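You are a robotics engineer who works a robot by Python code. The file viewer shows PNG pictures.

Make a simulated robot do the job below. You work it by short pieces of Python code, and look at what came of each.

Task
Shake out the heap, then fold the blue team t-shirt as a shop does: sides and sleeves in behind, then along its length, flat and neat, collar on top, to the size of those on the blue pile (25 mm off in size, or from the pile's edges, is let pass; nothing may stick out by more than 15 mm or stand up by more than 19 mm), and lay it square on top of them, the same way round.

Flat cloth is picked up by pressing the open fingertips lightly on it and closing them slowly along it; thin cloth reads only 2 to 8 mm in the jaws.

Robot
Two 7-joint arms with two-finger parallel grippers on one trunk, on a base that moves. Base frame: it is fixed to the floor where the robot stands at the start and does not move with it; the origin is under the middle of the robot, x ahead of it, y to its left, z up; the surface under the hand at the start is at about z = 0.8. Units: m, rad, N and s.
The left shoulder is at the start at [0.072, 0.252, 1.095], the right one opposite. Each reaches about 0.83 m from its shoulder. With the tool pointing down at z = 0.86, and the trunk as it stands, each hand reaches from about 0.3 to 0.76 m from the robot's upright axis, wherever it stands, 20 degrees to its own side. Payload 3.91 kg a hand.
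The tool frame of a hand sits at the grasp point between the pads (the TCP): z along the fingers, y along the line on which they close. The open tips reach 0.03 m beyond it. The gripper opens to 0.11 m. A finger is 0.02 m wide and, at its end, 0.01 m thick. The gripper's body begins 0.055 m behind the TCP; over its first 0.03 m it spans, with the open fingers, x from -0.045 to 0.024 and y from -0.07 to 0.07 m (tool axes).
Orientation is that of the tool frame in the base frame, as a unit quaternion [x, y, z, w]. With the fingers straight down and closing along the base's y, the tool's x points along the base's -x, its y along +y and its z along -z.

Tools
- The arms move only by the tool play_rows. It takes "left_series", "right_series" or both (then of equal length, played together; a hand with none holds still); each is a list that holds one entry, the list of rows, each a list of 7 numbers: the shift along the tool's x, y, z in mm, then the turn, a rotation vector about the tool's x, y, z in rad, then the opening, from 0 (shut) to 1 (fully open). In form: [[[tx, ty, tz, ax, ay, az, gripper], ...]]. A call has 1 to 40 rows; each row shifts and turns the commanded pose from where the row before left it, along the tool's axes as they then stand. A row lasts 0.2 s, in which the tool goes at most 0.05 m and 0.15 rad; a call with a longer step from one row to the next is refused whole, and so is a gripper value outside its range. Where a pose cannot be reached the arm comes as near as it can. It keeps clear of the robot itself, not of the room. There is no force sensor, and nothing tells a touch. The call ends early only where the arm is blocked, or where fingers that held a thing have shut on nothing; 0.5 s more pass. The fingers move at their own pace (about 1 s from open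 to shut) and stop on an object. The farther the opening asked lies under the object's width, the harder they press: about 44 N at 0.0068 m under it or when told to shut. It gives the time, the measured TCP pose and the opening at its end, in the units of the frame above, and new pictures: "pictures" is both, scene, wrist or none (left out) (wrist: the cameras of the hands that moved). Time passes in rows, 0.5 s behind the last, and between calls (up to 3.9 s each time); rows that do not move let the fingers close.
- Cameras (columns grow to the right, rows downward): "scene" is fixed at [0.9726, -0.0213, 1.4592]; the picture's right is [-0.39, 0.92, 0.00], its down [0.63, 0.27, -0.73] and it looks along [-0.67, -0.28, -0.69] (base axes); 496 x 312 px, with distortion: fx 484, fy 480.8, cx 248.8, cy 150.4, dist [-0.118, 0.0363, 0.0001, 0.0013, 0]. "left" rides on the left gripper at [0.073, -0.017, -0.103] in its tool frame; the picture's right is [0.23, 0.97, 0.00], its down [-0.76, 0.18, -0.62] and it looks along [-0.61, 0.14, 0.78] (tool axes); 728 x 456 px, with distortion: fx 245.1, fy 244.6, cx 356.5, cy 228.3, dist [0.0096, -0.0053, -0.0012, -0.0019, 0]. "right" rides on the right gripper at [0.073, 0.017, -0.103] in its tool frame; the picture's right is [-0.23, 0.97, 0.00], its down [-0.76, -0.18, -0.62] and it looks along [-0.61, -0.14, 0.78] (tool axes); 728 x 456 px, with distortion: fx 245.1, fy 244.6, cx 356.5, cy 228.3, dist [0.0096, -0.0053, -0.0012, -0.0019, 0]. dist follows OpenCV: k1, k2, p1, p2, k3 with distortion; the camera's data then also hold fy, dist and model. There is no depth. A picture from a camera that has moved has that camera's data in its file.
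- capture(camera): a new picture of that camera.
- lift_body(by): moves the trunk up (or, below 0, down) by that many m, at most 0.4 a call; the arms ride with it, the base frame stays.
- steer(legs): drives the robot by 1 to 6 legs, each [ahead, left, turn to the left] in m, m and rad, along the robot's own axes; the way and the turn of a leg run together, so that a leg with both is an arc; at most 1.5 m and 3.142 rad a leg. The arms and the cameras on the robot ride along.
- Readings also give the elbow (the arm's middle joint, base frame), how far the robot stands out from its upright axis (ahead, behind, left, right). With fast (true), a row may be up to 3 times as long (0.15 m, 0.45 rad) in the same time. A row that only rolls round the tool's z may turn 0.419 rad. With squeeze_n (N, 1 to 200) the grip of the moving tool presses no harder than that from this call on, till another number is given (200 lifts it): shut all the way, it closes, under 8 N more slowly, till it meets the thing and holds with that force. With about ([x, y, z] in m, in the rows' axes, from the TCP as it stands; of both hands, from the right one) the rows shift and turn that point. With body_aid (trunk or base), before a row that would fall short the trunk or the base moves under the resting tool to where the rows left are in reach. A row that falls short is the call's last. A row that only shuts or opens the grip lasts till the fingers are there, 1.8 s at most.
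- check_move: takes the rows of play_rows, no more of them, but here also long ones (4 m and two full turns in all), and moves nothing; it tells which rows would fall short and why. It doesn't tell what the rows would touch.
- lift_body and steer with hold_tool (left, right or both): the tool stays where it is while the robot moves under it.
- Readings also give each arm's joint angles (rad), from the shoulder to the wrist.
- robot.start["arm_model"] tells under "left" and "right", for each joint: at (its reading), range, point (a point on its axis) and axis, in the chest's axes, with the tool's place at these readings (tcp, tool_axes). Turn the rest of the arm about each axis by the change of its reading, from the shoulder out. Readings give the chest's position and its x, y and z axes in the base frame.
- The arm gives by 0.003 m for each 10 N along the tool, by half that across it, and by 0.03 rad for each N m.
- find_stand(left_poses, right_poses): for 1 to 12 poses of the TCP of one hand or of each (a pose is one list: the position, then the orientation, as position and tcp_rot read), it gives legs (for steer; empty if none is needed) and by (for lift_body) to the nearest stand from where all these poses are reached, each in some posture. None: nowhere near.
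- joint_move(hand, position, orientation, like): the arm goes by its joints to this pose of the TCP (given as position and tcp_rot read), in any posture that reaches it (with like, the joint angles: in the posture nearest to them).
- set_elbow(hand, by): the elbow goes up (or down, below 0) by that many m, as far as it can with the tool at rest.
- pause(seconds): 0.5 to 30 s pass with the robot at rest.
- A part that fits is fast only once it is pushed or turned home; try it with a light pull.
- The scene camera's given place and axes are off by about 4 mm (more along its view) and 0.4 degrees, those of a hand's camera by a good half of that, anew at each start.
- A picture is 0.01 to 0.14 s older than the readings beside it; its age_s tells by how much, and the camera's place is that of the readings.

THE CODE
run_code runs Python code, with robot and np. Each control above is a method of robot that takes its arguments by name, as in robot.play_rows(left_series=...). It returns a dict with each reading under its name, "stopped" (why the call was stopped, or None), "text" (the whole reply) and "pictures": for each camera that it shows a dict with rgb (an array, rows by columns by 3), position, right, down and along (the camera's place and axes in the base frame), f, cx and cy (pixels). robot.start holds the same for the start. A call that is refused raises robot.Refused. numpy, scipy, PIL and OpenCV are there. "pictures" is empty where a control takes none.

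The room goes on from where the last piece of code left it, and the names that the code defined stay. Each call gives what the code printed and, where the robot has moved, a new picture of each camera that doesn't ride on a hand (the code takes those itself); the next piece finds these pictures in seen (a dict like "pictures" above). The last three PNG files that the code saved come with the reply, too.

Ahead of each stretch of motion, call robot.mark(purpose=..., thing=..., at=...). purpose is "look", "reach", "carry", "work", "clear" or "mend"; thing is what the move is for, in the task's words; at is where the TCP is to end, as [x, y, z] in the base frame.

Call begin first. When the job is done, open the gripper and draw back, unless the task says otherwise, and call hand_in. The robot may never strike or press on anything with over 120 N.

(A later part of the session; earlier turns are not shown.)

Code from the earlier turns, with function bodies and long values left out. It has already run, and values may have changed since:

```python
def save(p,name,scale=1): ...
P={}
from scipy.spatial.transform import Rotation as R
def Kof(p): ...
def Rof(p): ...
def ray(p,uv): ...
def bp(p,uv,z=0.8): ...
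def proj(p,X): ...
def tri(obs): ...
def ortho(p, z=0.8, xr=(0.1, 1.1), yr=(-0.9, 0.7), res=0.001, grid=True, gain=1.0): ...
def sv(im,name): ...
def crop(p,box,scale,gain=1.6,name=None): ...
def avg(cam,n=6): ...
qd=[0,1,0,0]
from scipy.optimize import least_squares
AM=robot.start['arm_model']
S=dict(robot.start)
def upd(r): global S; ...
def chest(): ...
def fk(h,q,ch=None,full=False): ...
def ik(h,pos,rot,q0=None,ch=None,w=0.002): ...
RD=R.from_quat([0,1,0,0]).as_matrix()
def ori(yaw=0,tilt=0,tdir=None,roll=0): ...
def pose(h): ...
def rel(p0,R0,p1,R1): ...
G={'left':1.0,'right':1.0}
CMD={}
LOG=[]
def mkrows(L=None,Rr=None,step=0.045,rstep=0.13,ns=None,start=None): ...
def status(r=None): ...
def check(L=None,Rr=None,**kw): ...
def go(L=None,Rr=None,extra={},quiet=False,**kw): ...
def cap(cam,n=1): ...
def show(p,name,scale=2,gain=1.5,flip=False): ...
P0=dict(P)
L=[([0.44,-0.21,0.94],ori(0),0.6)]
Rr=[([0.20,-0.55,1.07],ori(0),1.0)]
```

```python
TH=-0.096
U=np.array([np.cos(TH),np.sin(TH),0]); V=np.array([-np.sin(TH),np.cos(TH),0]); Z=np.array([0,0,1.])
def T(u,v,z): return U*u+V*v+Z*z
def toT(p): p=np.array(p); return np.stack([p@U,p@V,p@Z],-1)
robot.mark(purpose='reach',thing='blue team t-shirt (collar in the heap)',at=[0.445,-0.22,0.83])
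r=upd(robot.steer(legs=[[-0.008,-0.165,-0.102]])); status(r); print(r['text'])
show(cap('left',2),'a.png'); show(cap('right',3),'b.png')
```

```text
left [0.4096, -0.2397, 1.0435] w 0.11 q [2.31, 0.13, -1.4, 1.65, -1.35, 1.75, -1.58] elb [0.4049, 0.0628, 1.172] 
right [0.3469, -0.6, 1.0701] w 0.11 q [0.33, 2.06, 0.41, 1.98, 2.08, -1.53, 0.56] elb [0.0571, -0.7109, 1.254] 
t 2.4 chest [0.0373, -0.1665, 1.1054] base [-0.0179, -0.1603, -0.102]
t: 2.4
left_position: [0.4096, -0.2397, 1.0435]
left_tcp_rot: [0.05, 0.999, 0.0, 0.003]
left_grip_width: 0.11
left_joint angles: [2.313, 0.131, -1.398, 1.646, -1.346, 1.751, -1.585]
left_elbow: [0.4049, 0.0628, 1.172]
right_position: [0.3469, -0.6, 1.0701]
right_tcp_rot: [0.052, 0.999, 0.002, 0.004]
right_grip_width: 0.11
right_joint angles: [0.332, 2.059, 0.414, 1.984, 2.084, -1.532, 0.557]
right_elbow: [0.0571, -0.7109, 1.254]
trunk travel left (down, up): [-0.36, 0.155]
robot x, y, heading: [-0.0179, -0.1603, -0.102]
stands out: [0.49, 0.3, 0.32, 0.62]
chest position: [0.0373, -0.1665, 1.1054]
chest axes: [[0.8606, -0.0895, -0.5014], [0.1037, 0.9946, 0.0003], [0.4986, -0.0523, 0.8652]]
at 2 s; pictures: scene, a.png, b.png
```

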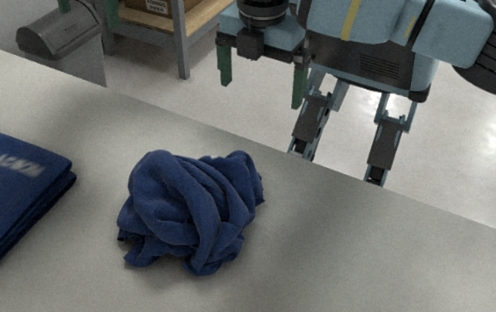

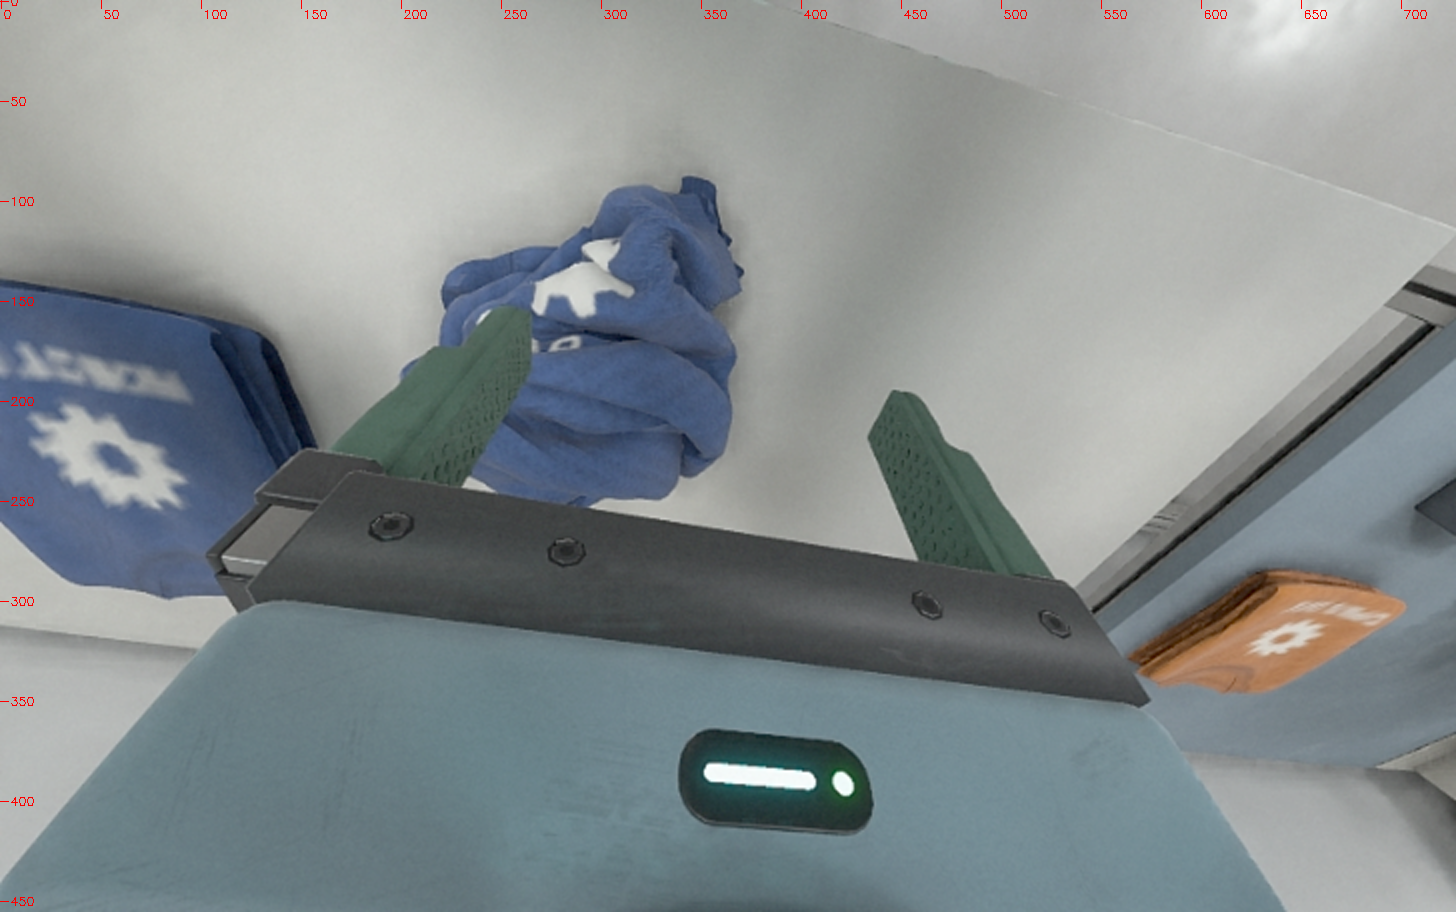

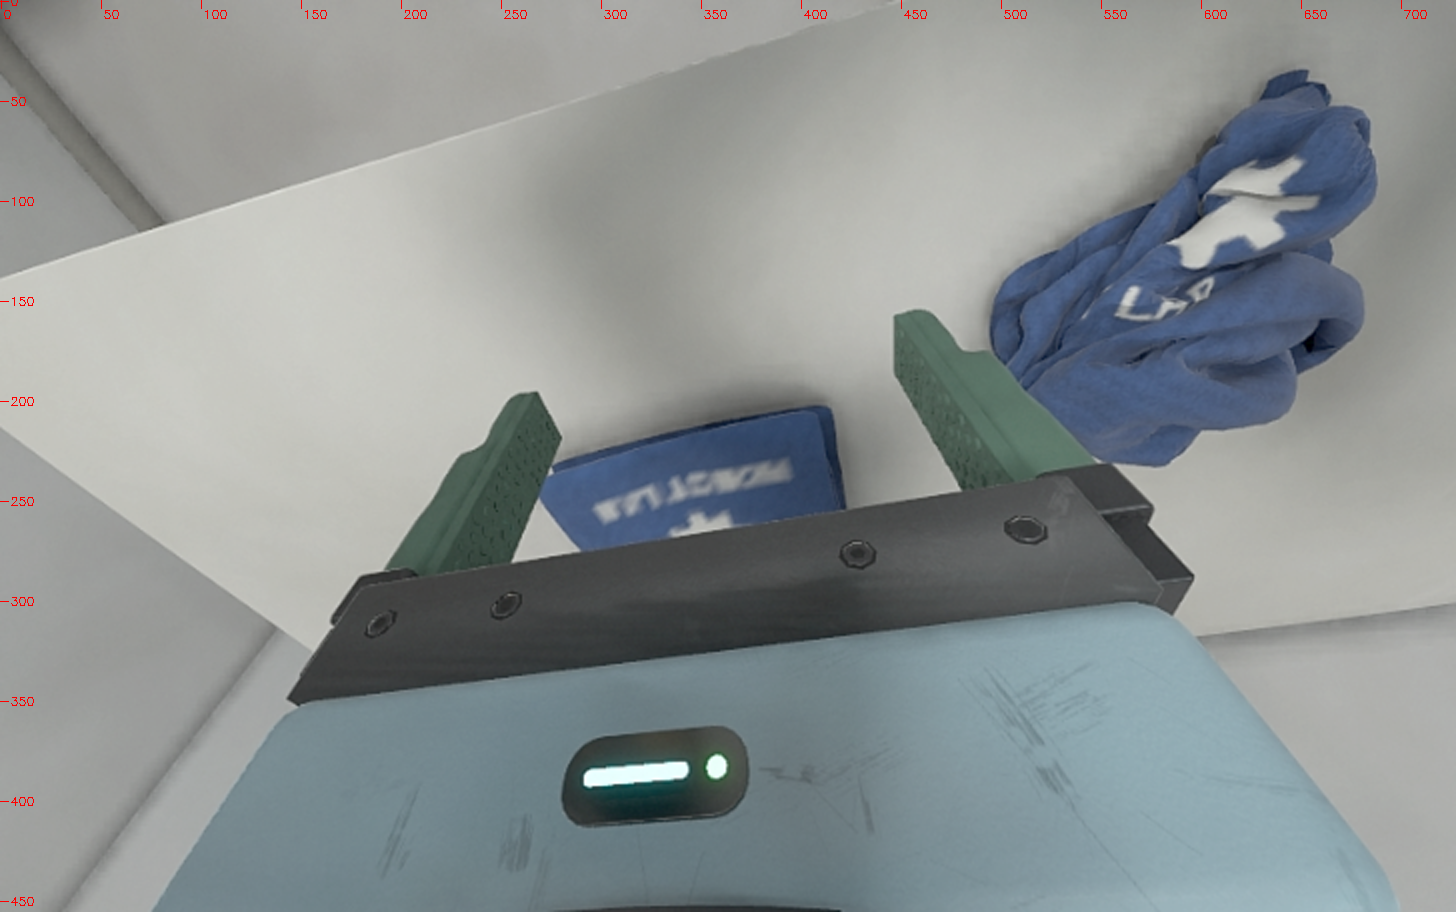

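```python
P1=dict(P)
sv(ortho(P['left'],z=0.83,xr=(0.42,0.95),yr=(-0.95,-0.45),res=0.0006,gain=1.5),'a.png')
sv(ortho(P['right'],z=0.83,xr=(0.42,0.95),yr=(-0.95,-0.45),res=0.0006,gain=1.5),'b.png')
crop(P['left'],(270,75,400,185),8,1.7,'c.png')
```

```text
at 2 s; pictures: a.png, b.png, c.png
```

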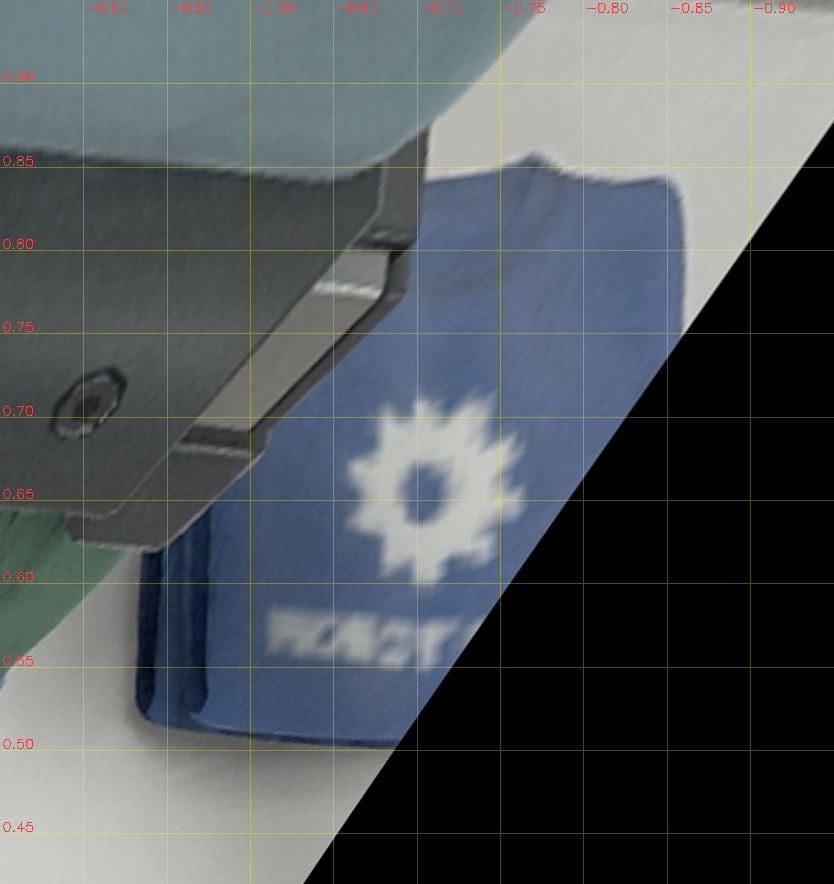

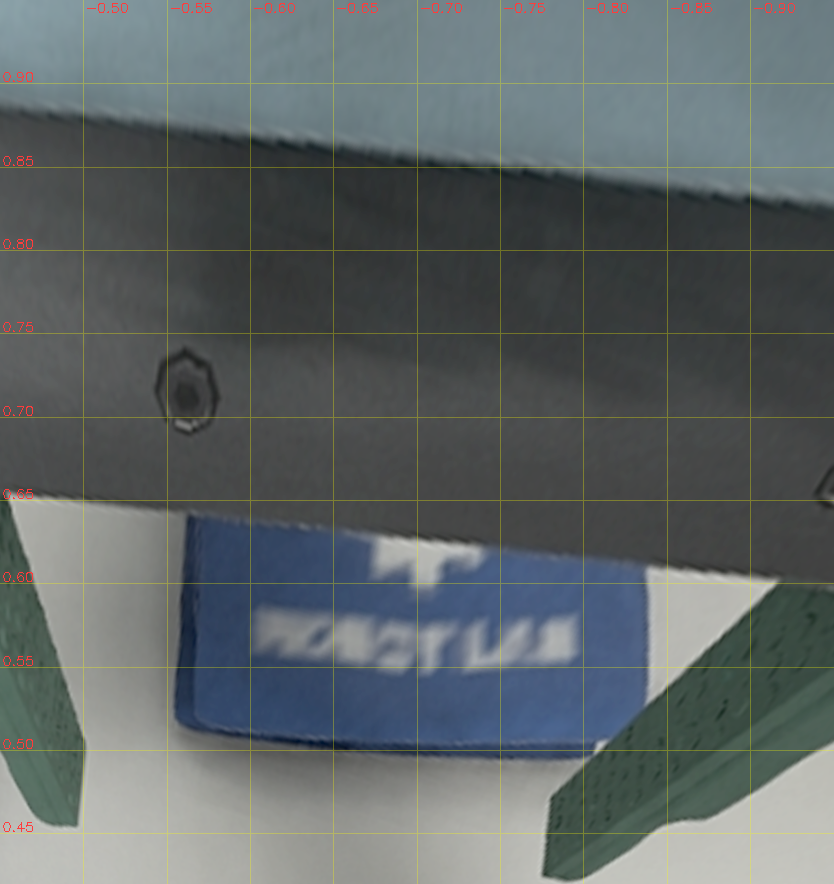

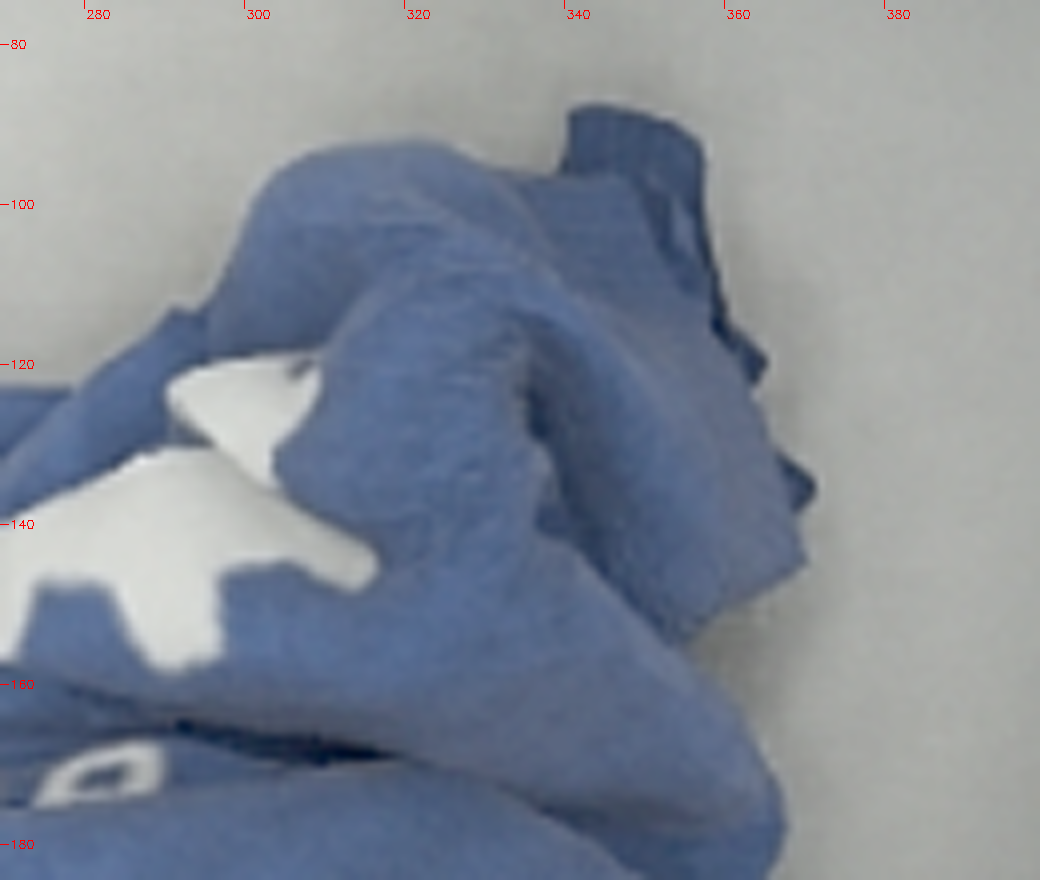

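```python
X,e=tri([(P['left'],(370,144.5)),(P0['left'],(200.5,85.5)),(P0['right'],(499,103))]); print(X,e)
X,e=tri([(P['left'],(354.5,154)),(P0['left'],(177,101))]); print(X,e)
robot.mark(purpose='reach',thing='blue team t-shirt (collar in the heap)',at=[0.442,-0.222,0.832])
L=[([0.442,-0.220,0.89],ori(0),0.45)]
check(L); go(L)
crop(cap('left',2),(180,40,560,300),3.6,1.7,'a.png')
```

```text
[ 0.44885256 -0.21521848  0.82036039] [0.0011425596534586767, 0.0004848407237501693, 0.0009165411854558208]
[ 0.46427111 -0.23593778  0.83274774] [0.004014899641034594, 0.00401489964103478]
4 rows: every row is in reach
4 rows
left [0.4428, -0.2199, 0.8907] w 0.0498 q [2.07, 0.21, -1.58, 1.68, -1.6, 1.56, -1.56] elb [0.4149, 0.0868, 1.0861]  err mm [0.8 0.1 0.7] rot 0.004
right [0.3471, -0.5999, 1.0701] w 0.11 q [0.33, 2.06, 0.41, 1.98, 2.08, -1.53, 0.56] elb [0.0571, -0.7109, 1.254] 
t 4.4 chest [0.0374, -0.1664, 1.1054] base [-0.0179, -0.1605, -0.102]
at 4 s; pictures: scene, a.png
```

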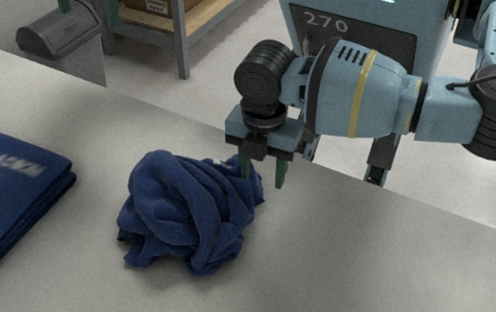

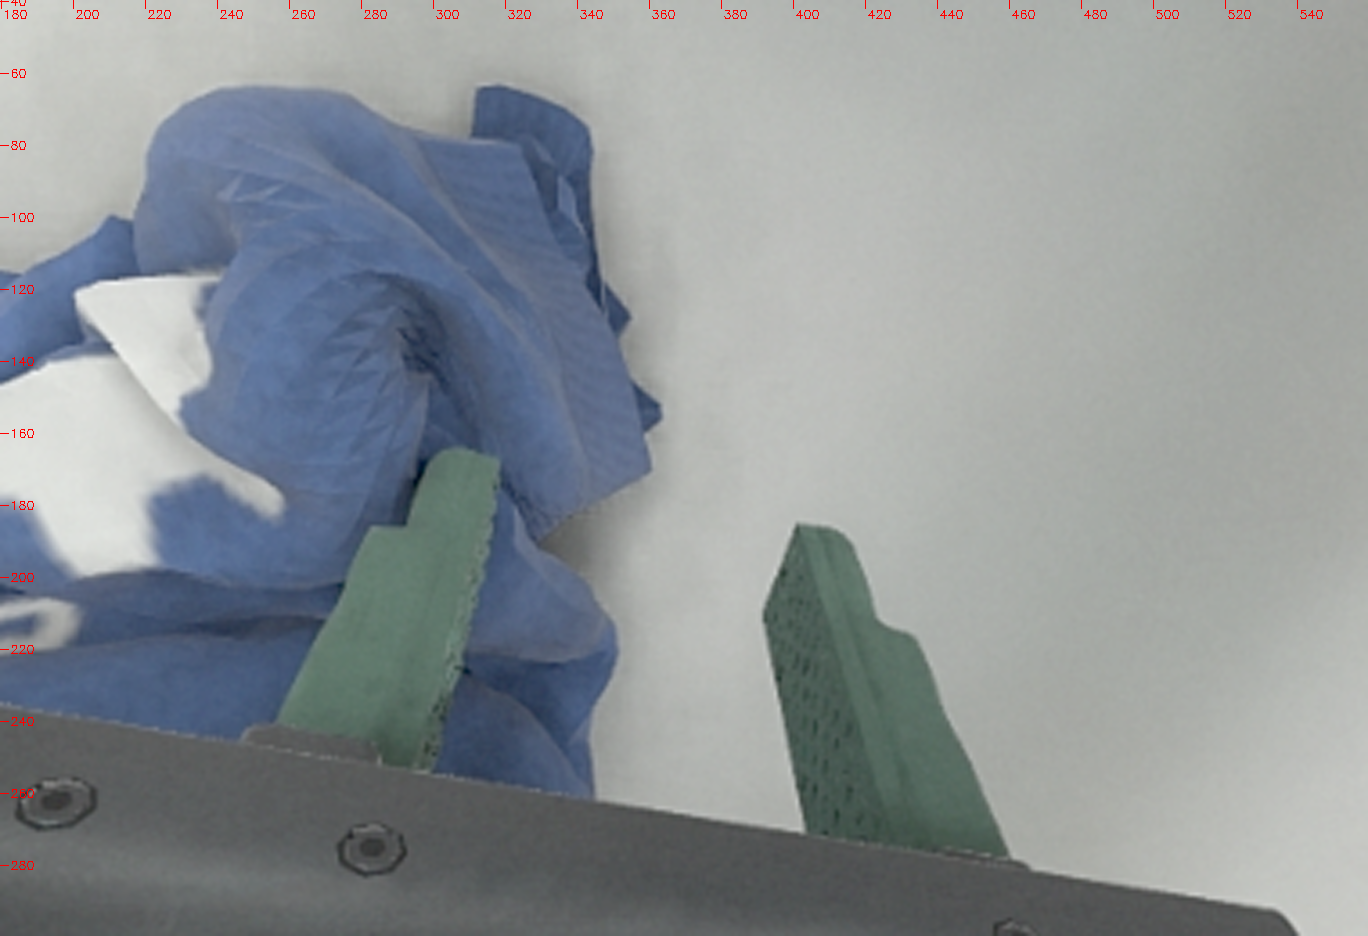

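```python
go([([0.446,-0.221,0.836],ori(0),0.45)],step=0.025)
crop(cap('left',1),(180,40,560,300),3,1.7,'a.png')
go([(None,None,0.0),(None,None,0.0)],ns=[5,1])
crop(cap('left',1),(180,40,560,300),3,1.7,'b.png')
```

```text
3 rows
left [0.445, -0.222, 0.8437] w 0.0497 q [1.99, 0.21, -1.63, 1.66, -1.69, 1.48, -1.58] elb [0.4131, 0.088, 1.0592]  err mm [-1.  -1.   7.7] rot 0.023
right [0.3457, -0.5993, 1.0708] w 0.11 q [0.33, 2.06, 0.41, 1.98, 2.08, -1.53, 0.56] elb [0.0571, -0.7109, 1.254] 
t 5.4 chest [0.036, -0.1658, 1.1056] base [-0.018, -0.1604, -0.1]
6 rows
left [0.4453, -0.2218, 0.8386] w 0.0031 q [1.99, 0.2, -1.64, 1.65, -1.69, 1.48, -1.58] elb [0.4131, 0.0859, 1.0571]  err mm [ 0.3  0.2 -5.1] rot 0.010
right [0.3468, -0.5999, 1.0702] w 0.11 q [0.33, 2.06, 0.41, 1.98, 2.08, -1.53, 0.56] elb [0.0571, -0.7109, 1.254] 
t 12.6 chest [0.037, -0.1665, 1.1055] base [-0.0179, -0.1605, -0.102]
at 13 s; pictures: scene, a.png, b.png
```

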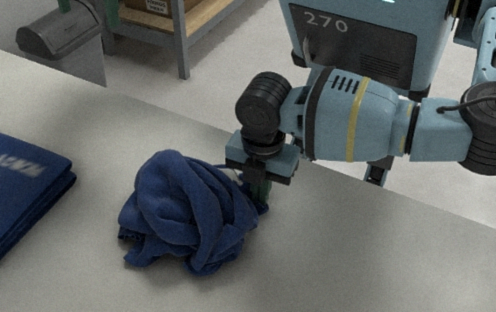

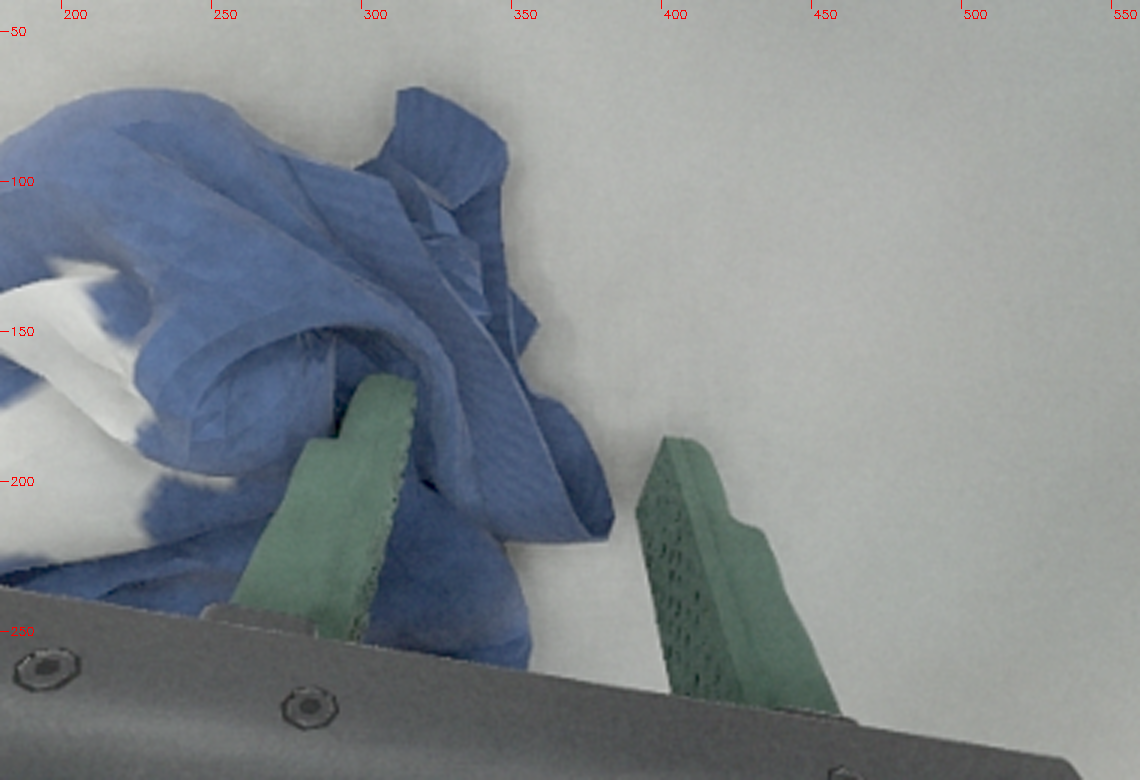

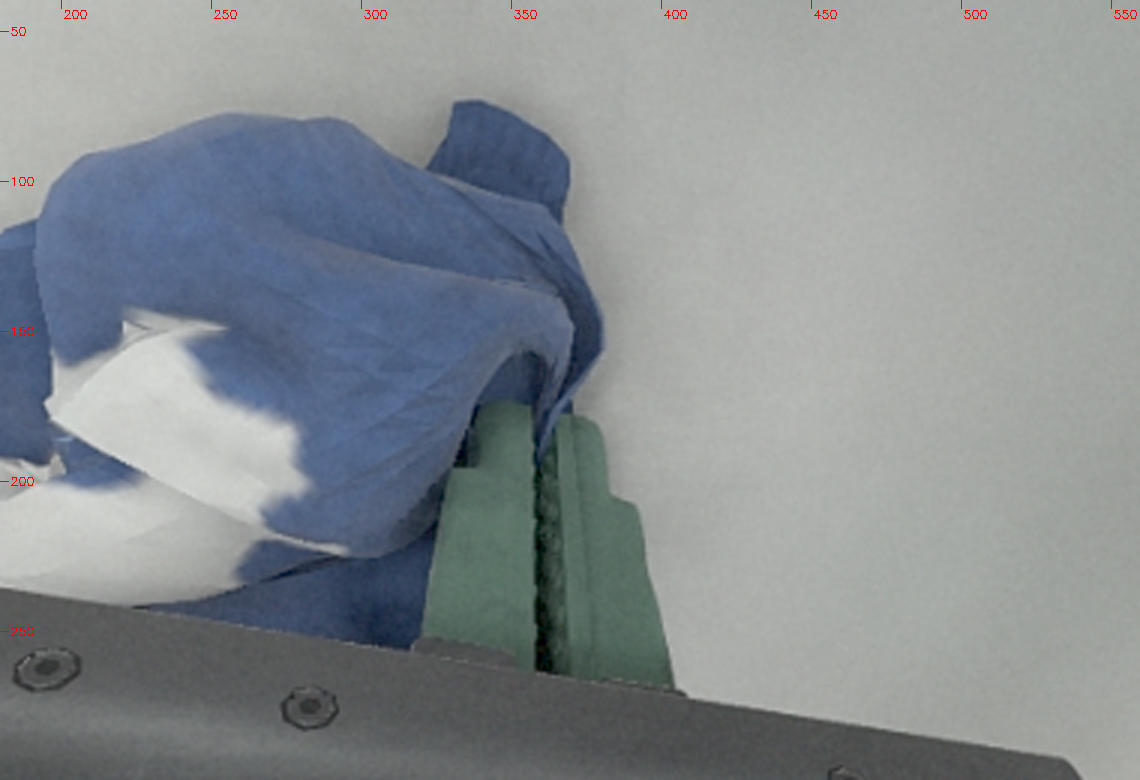

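```python
CMD['left']=(np.array([0.446,-0.221,0.836]),ori(0))
_mk=mkrows
def mkrows(L=None,Rr=None,start=None,**kw):
    st={h:CMD[h] for h in CMD}; st.update(start or {})
    return _mk(L,Rr,start=st,**kw)
def sync(*hs):
    for h in hs or ('left','right'): CMD[h]=pose(h)
robot.mark(purpose='work',thing='blue team t-shirt (lift out of the heap)',at=[0.50,-0.19,1.15])
L=[([0.45,-0.22,0.90],ori(0),0),([0.50,-0.19,1.15],ori(0,25,-60),0)]
check(L); go(L,step=[0.025,0.035])
show(cap('left',1),'a.png'); show(cap('right',3),'b.png'); show(cap('scene',3),'c.png',3,1.7)
```

```text
8 rows: every row is in reach
11 rows
left [0.4992, -0.1891, 1.149] w 0.003 q [2.37, 0.39, -1.24, 1.62, -1.43, 1.57, -1.74] elb [0.393, 0.1521, 1.1901]  err mm [-0.8  0.9 -1. ] rot 0.003
right [0.3471, -0.5999, 1.0702] w 0.11 q [0.33, 2.06, 0.41, 1.98, 2.08, -1.53, 0.56] elb [0.0571, -0.7109, 1.254] 
t 15.9 chest [0.0373, -0.1664, 1.1054] base [-0.0179, -0.1605, -0.102]
at 17 s; pictures: scene, a.png, b.png, c.png
```

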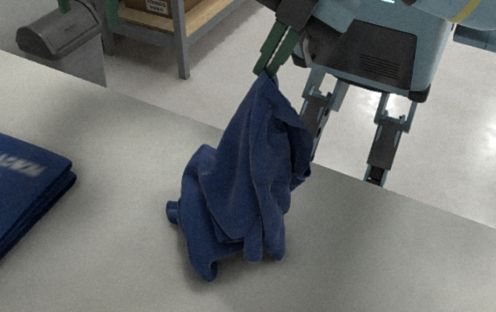

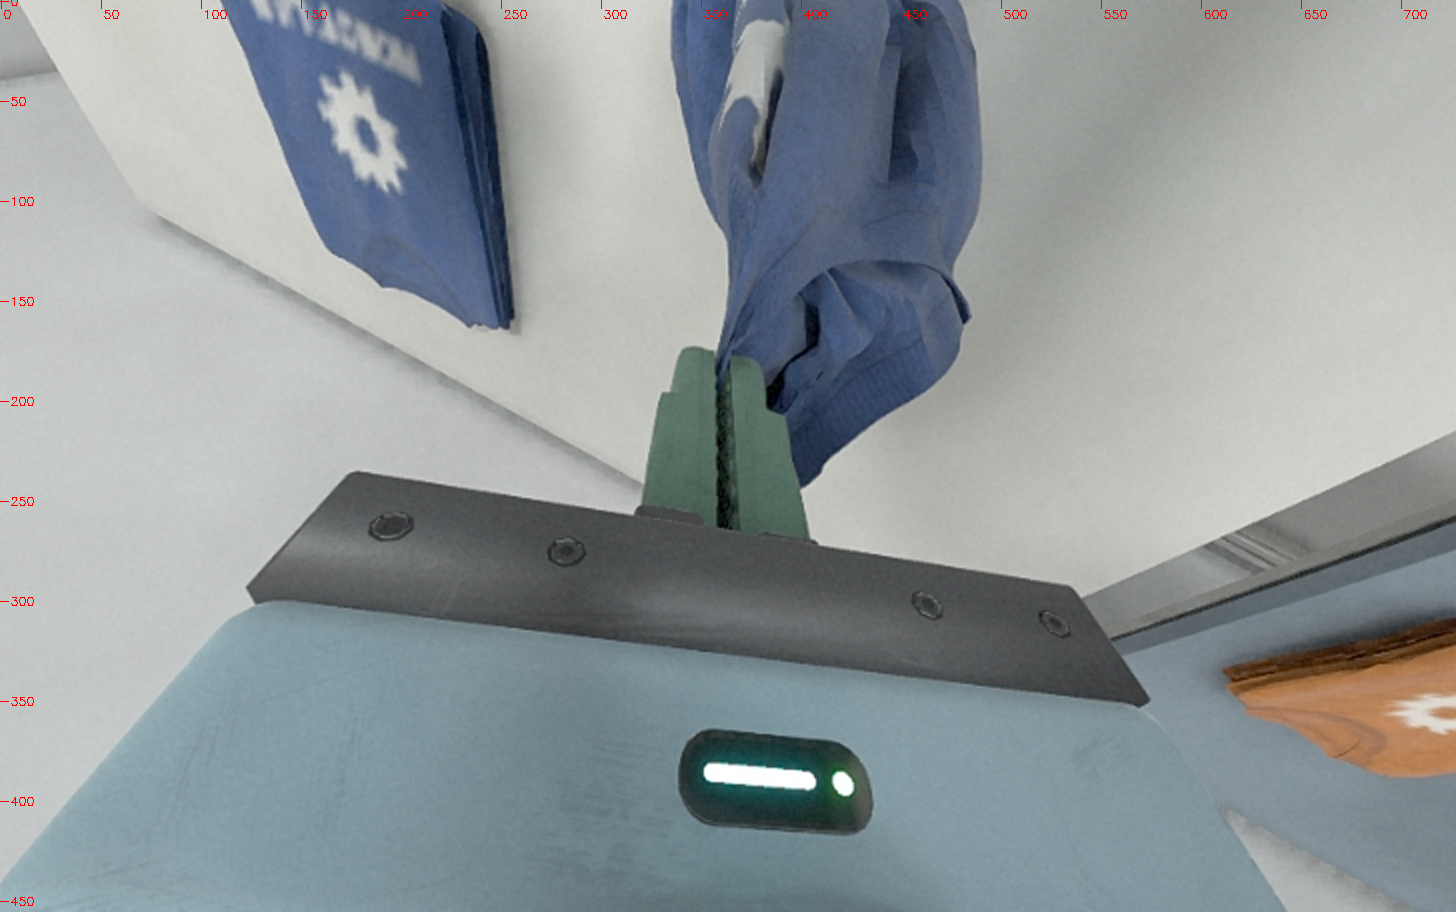

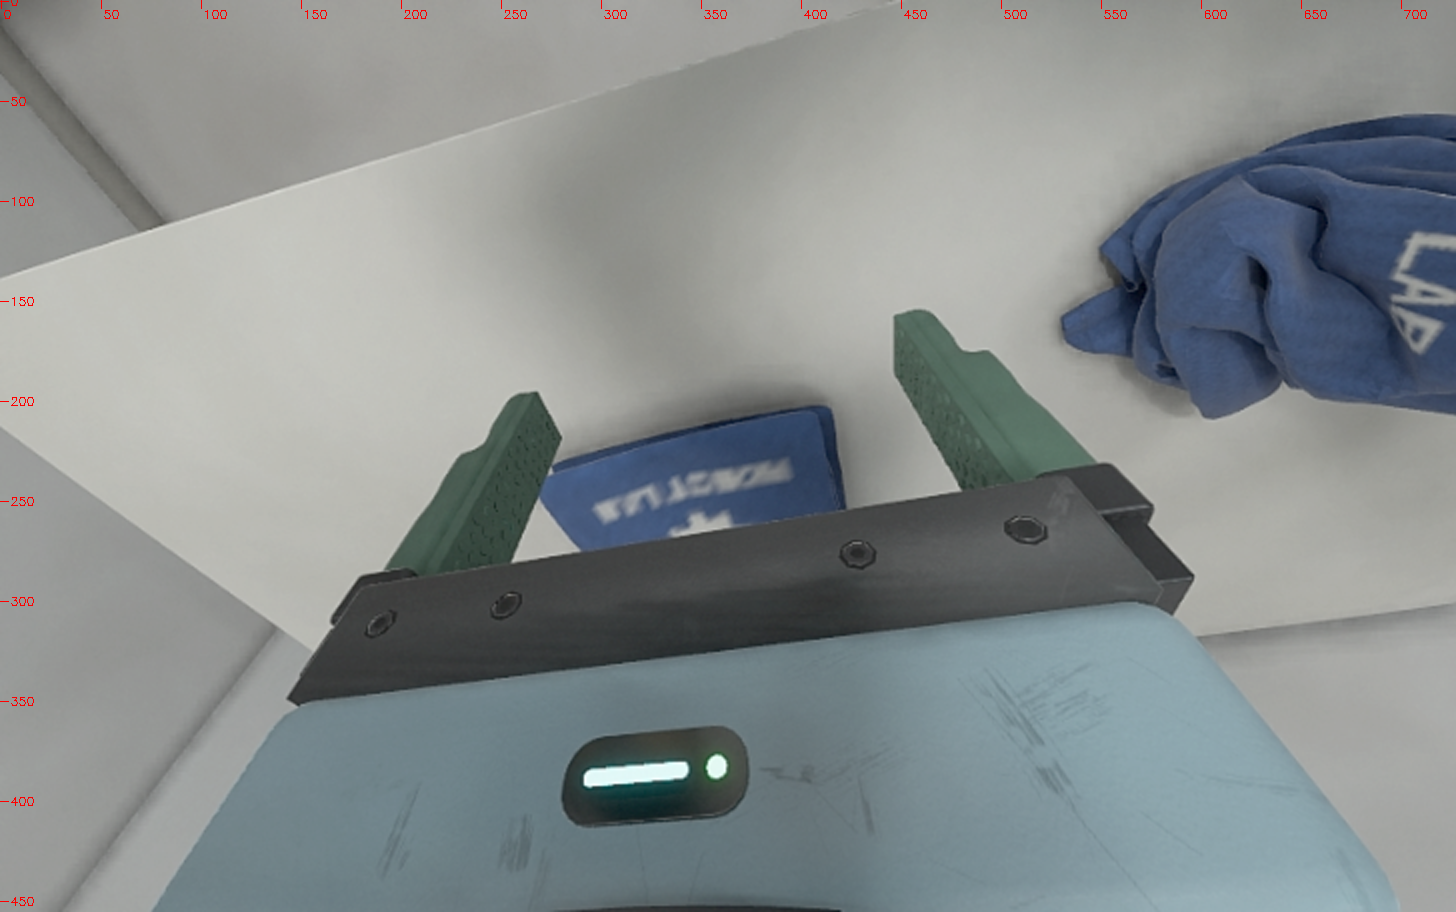

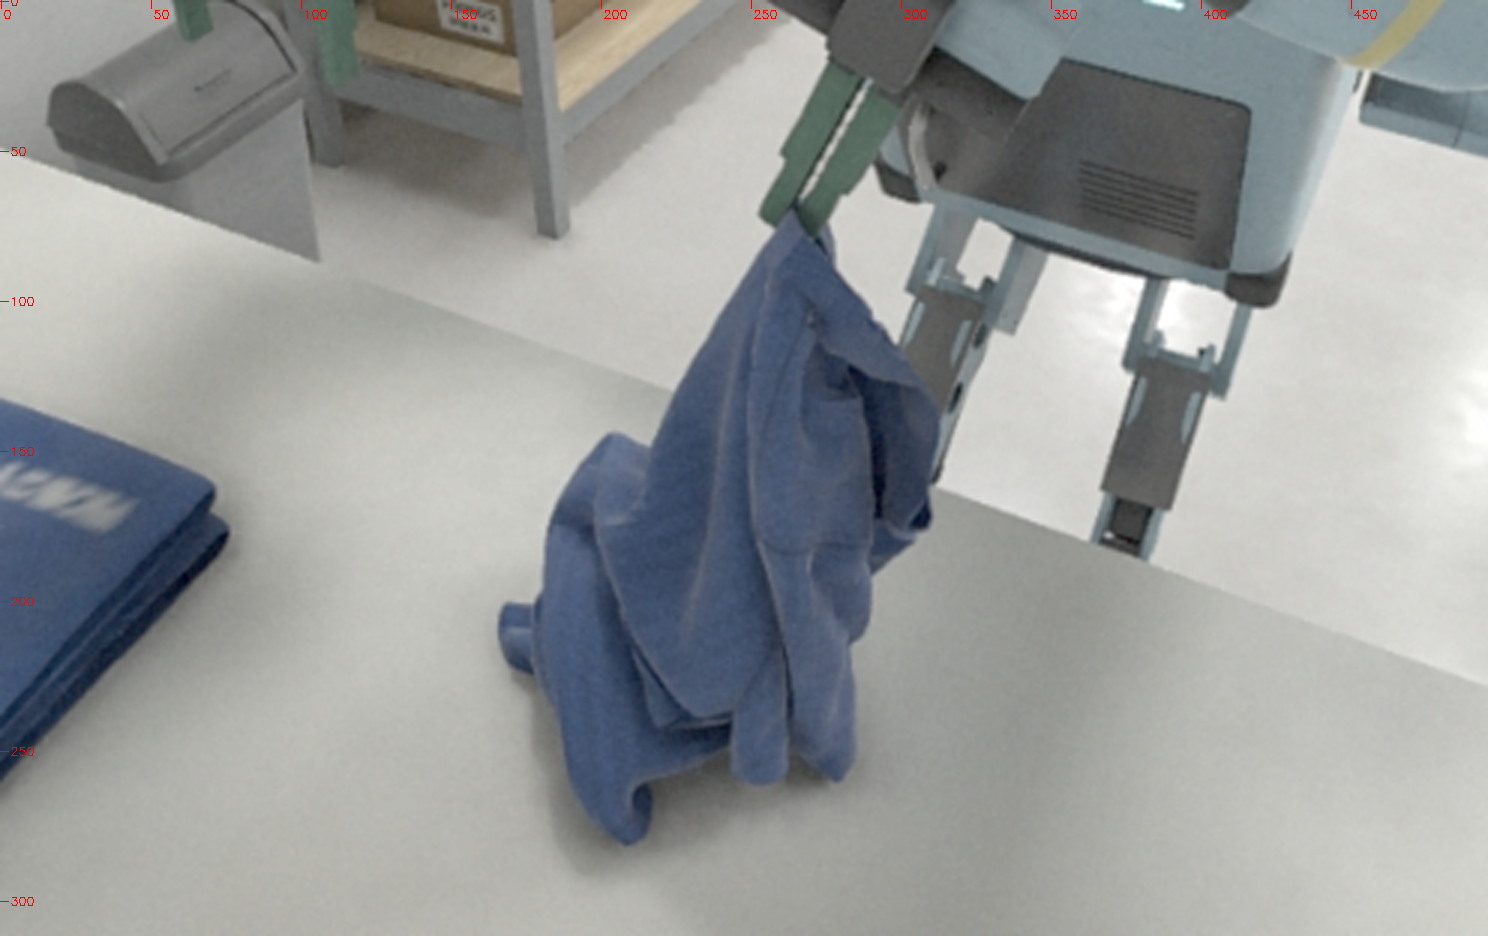

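```python
P2=dict(P)
print(tri([(P['left'],(484,160)),(P['scene'],(309,174))]))
rng=np.random.default_rng(0)
def iks(h,pos,rot,n=30,ch=None,q2max=9):
    lo,hi=np.array(AM[h]['range']).T; out=[]
    for i in range(n):
        q,e=ik(h,np.array(pos),rot,rng.uniform(lo,hi),ch,w=0.0005)
        if e<0.002 and q[1]<q2max:
            _,_,pts=fk(h,q,ch,True); out.append((min((q-lo).min(),(hi-q).min()),q,pts[3]))
    out.sort(key=lambda a:-a[0]); return out
def tool(zd,xd):
    z=np.array(zd,float); z/=np.linalg.norm(z); x=np.array(xd,float); x-=z*(x@z); x/=np.linalg.norm(x)
    return np.c_[x,np.cross(z,x),z]
Rv=tool([0.5,0.87,-0.15],[0,0,1])
for o in iks('right',[0.40,-0.42,1.17],Rv)[:12]: print(round(o[0],2),o[1].round(2),o[2].round(2))
check([([0.50,-0.17,1.33],ori(100,40,-70),0)])
```

```text
(array([ 0.52373572, -0.11950968,  0.9875295 ]), [0.001263219425248246, 0.0012632194252482306])
0.29 [ 2.47  1.45 -1.61  2.22 -0.57  0.52 -0.75] [ 0.06 -0.75  1.12]
0.29 [ 0.36  1.86  0.37  2.22  0.03  0.45 -1.3 ] [ 0.04 -0.74  1.19]
0.29 [ 2.06  1.44 -1.18  2.22 -0.67  0.55 -0.66] [ 0.07 -0.75  1.1 ]
0.29 [ 1.87  1.43 -0.96  2.22 -0.72  0.57 -0.61] [ 0.07 -0.75  1.1 ]
0.29 [ 1.55  1.37 -0.6   2.22 -0.84  0.63 -0.51] [ 0.08 -0.75  1.07]
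0.29 [ 1.45  1.34 -0.49  2.22 -0.89  0.66 -0.46] [ 0.08 -0.75  1.06]
0.29 [ 1.54  1.37 -0.6   2.22 -0.84  0.63 -0.51] [ 0.08 -0.75  1.07]
0.29 [-0.57  1.69  1.43  2.22 -0.54  0.51 -0.77] [ 0.06 -0.75  1.12]
0.29 [-0.53  1.69  1.38  2.22 -0.53  0.51 -0.78] [ 0.06 -0.75  1.12]
0.29 [ 1.21  1.01 -0.07  2.22 -1.21  0.98 -0.22] [ 0.13 -0.71  0.98]
0.29 [ 1.21  0.81  0.05  2.22 -1.33  1.18 -0.15] [ 0.17 -0.68  0.94]
0.29 [ 0.52  2.25 -0.01  2.22 -2.27 -0.65  1.09] [ 0.03 -0.68  1.3 ]
14 rows: every row is in reach
at 17 s; pictures: scene
```

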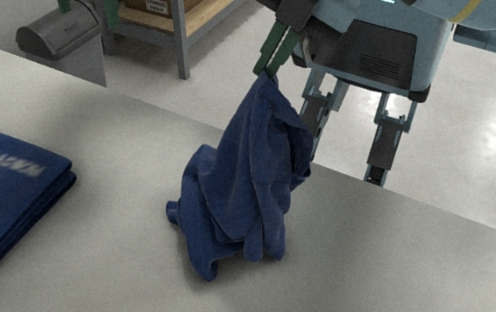

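```python
robot.mark(purpose='work',thing='blue team t-shirt (lift and turn to free the other shoulder)',at=[0.50,-0.17,1.33])
go([([0.50,-0.17,1.33],ori(100,40,-70),0)])
show(cap('left',1),'a.png'); show(cap('right',3),'b.png'); show(cap('scene',3),'c.png',3,1.7)
```

```text
14 rows
left [0.4996, -0.1676, 1.3288] w 0.0029 q [2.65, 0.39, -1.18, 1.27, -1.17, 1.55, -0.16] elb [0.3549, 0.157, 1.2701]  err mm [-0.4  2.4 -1.2] rot 0.007
right [0.347, -0.5999, 1.0701] w 0.11 q [0.33, 2.06, 0.41, 1.98, 2.09, -1.53, 0.56] elb [0.0569, -0.7111, 1.2531] 
t 19.9 chest [0.0373, -0.1666, 1.1046] base [-0.0179, -0.1605, -0.102]
at 21 s; pictures: scene, a.png, b.png, c.png
```

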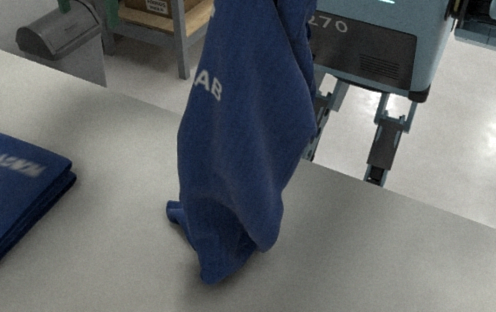

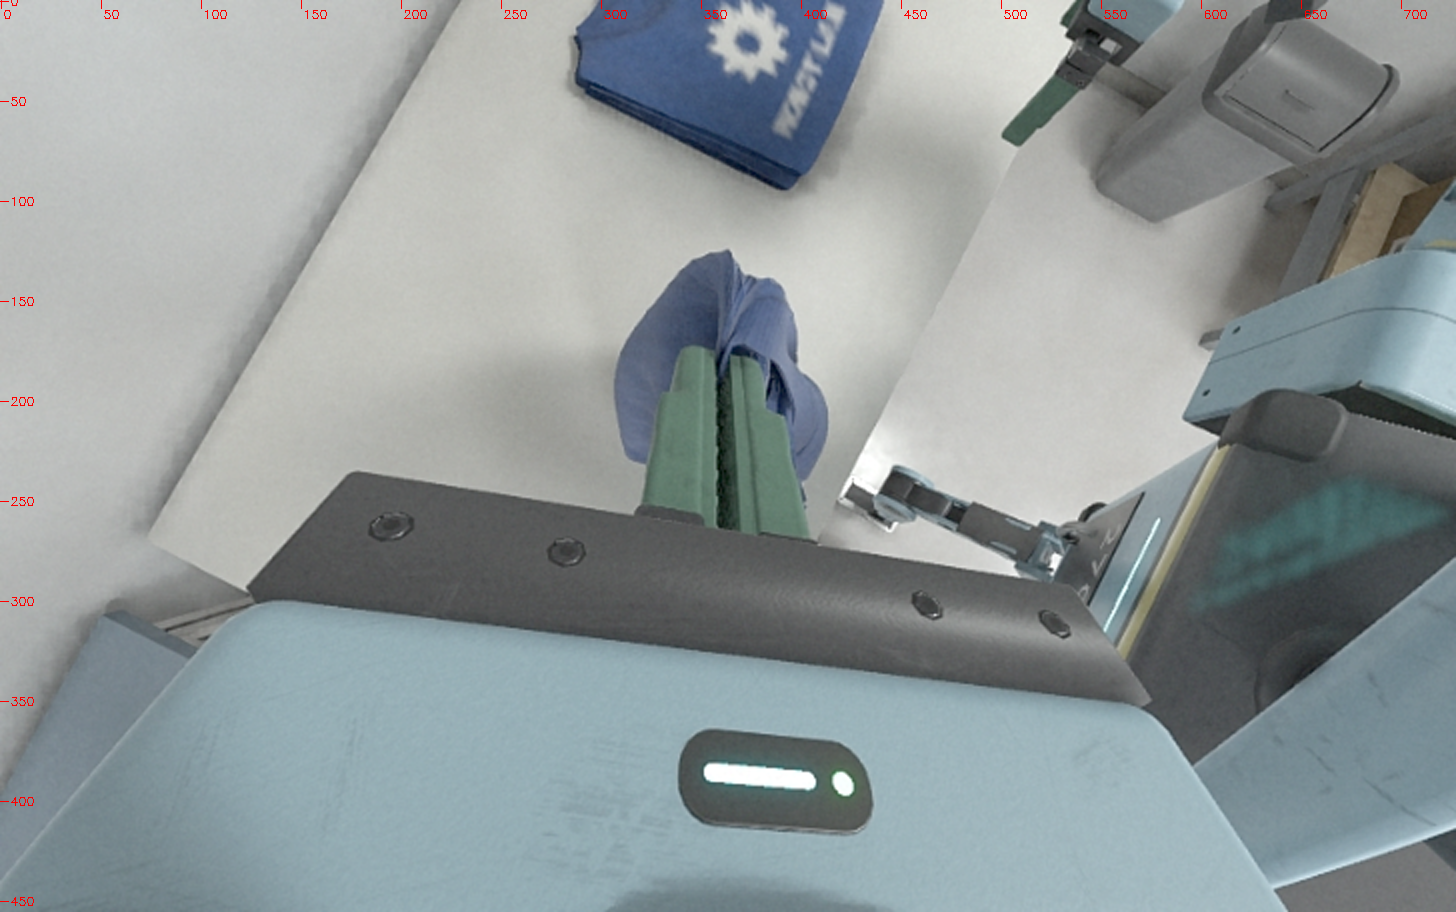

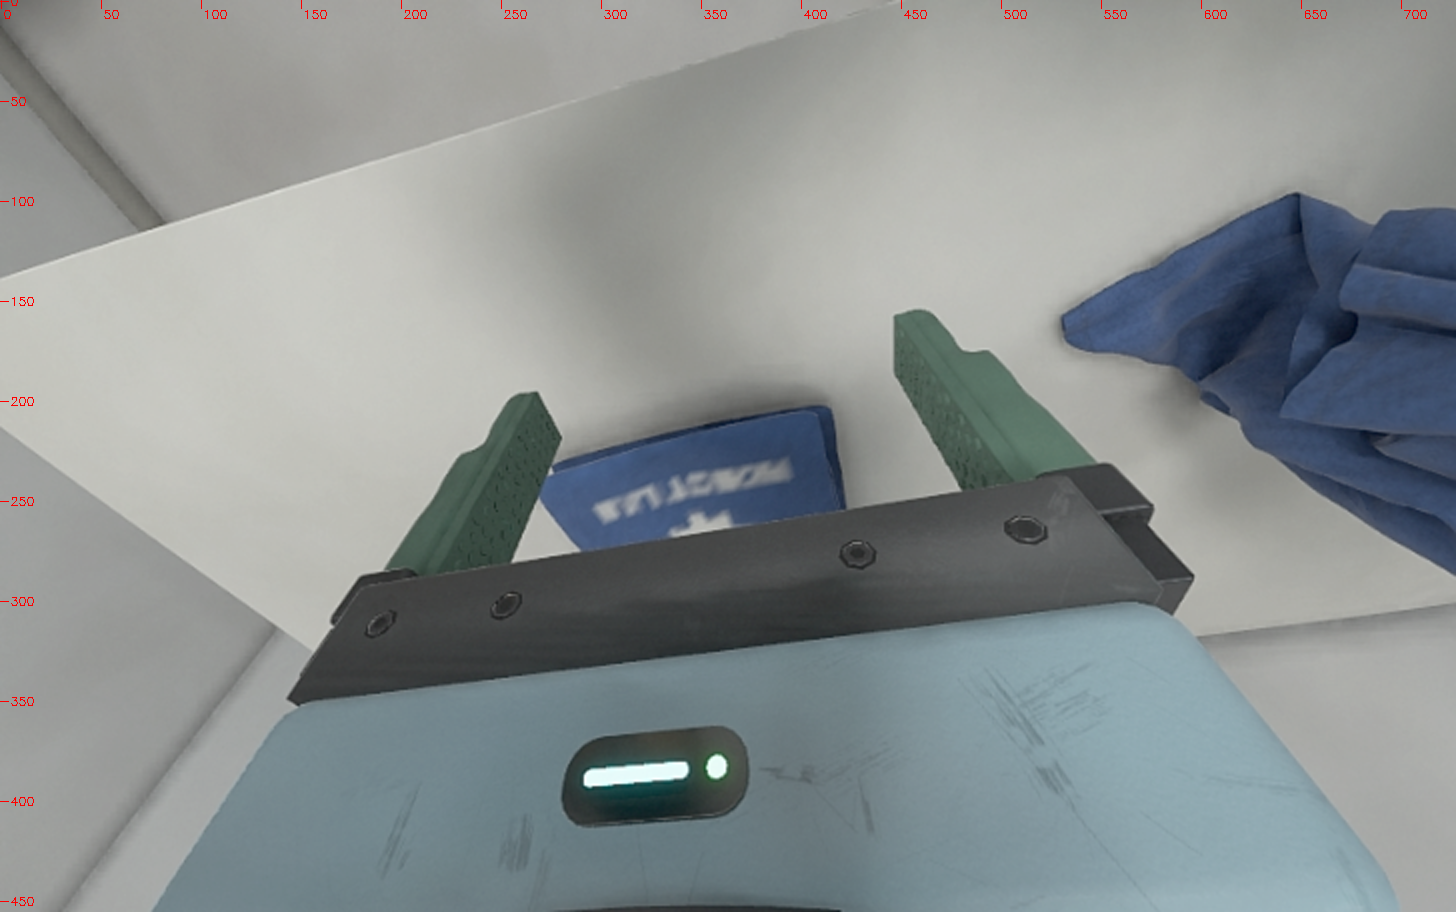

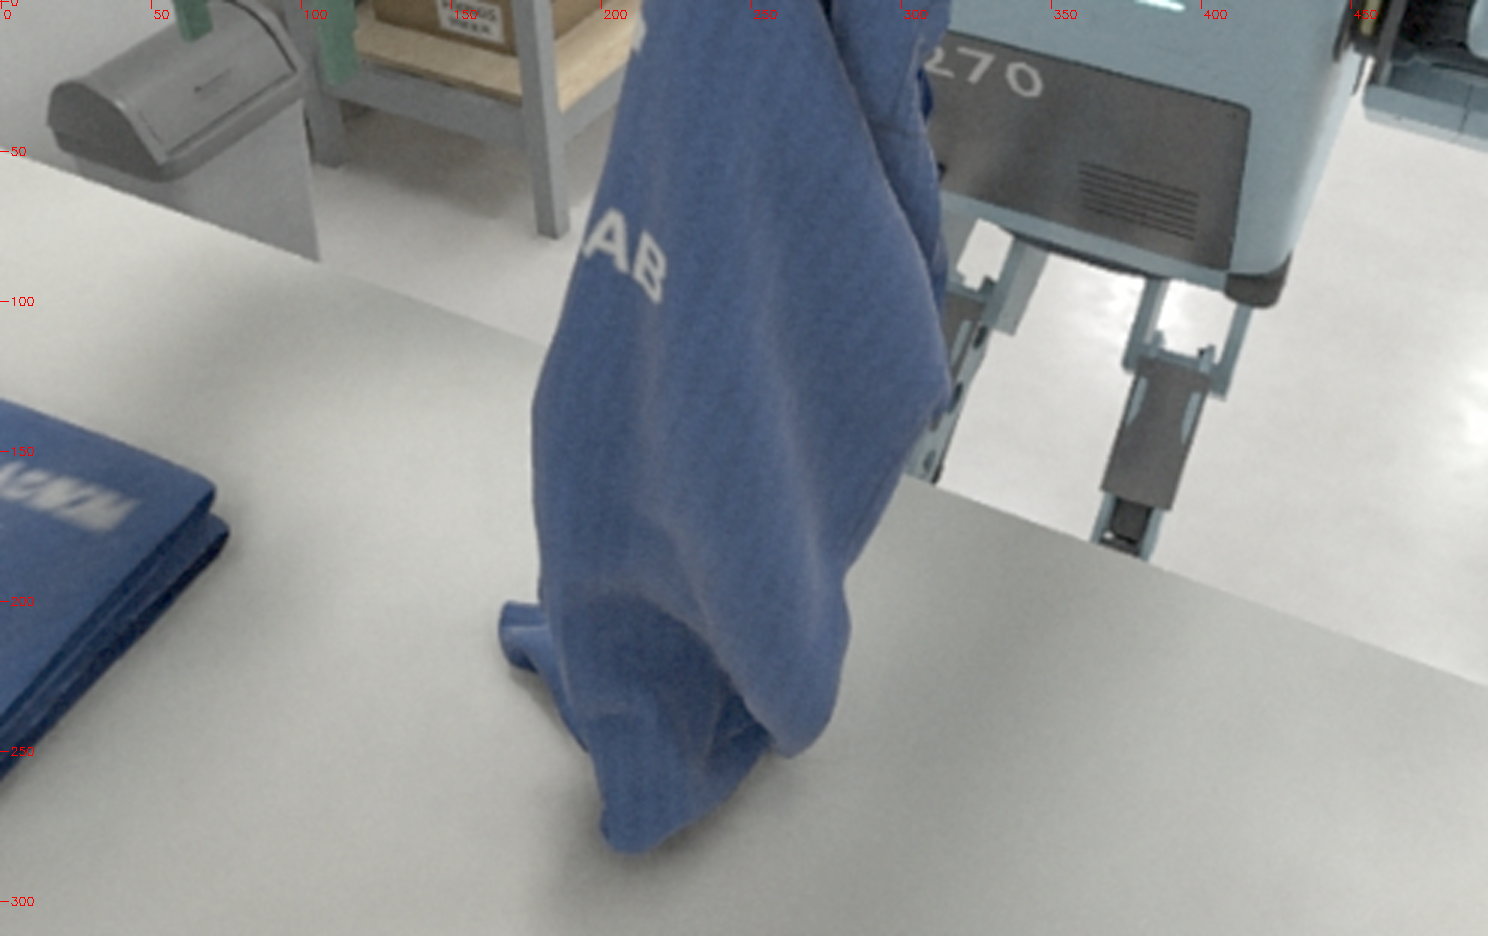

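```python
P3=dict(P)
Rv=tool([0.35,0.93,-0.05],[0,0,1]); pv=np.array([0.39,-0.42,1.20])
q,e=ik('right',pv,Rv,[1.6,1.1,-0.6,2.1,-0.9,0.7,-0.5]); print(q.round(2),e,fk('right',q,full=True)[2].round(2))
robot.mark(purpose='reach',thing='blue team t-shirt (right shoulder)',at=pv.tolist())
r=upd(robot.joint_move(hand='right',position=pv.tolist(),orientation=R.from_matrix(Rv).as_quat().tolist(),like=q.tolist())); sync('right'); status(r)
show(cap('right',4),'b.png',2,1.8)
```

```text
[ 1.44  1.25 -0.4   2.13 -0.67  0.78 -0.64] 2.036847700963102e-05 [[ 0.04 -0.35  1.09]
 [ 0.03 -0.42  1.09]
 [ 0.04 -0.52  1.08]
 [ 0.1  -0.74  1.04]
 [ 0.19 -0.71  1.1 ]
 [ 0.32 -0.6   1.21]
 [ 0.34 -0.55  1.21]]
left [0.4996, -0.1679, 1.3292] w 0.0029 q [2.64, 0.39, -1.18, 1.27, -1.17, 1.55, -0.16] elb [0.3549, 0.157, 1.2709]  err mm [-0.4  2.1 -0.8] rot 0.006
right [0.3893, -0.4201, 1.1997] w 0.11 q [0.38, 1.94, 0.31, 2.13, 0.39, 0.68, -1.61] elb [0.0429, -0.729, 1.2191]  err mm [0. 0. 0.] rot 0.000
t 25.2 chest [0.0376, -0.1664, 1.1052] base [-0.0179, -0.1605, -0.102]
at 25 s; pictures: scene, b.png
```

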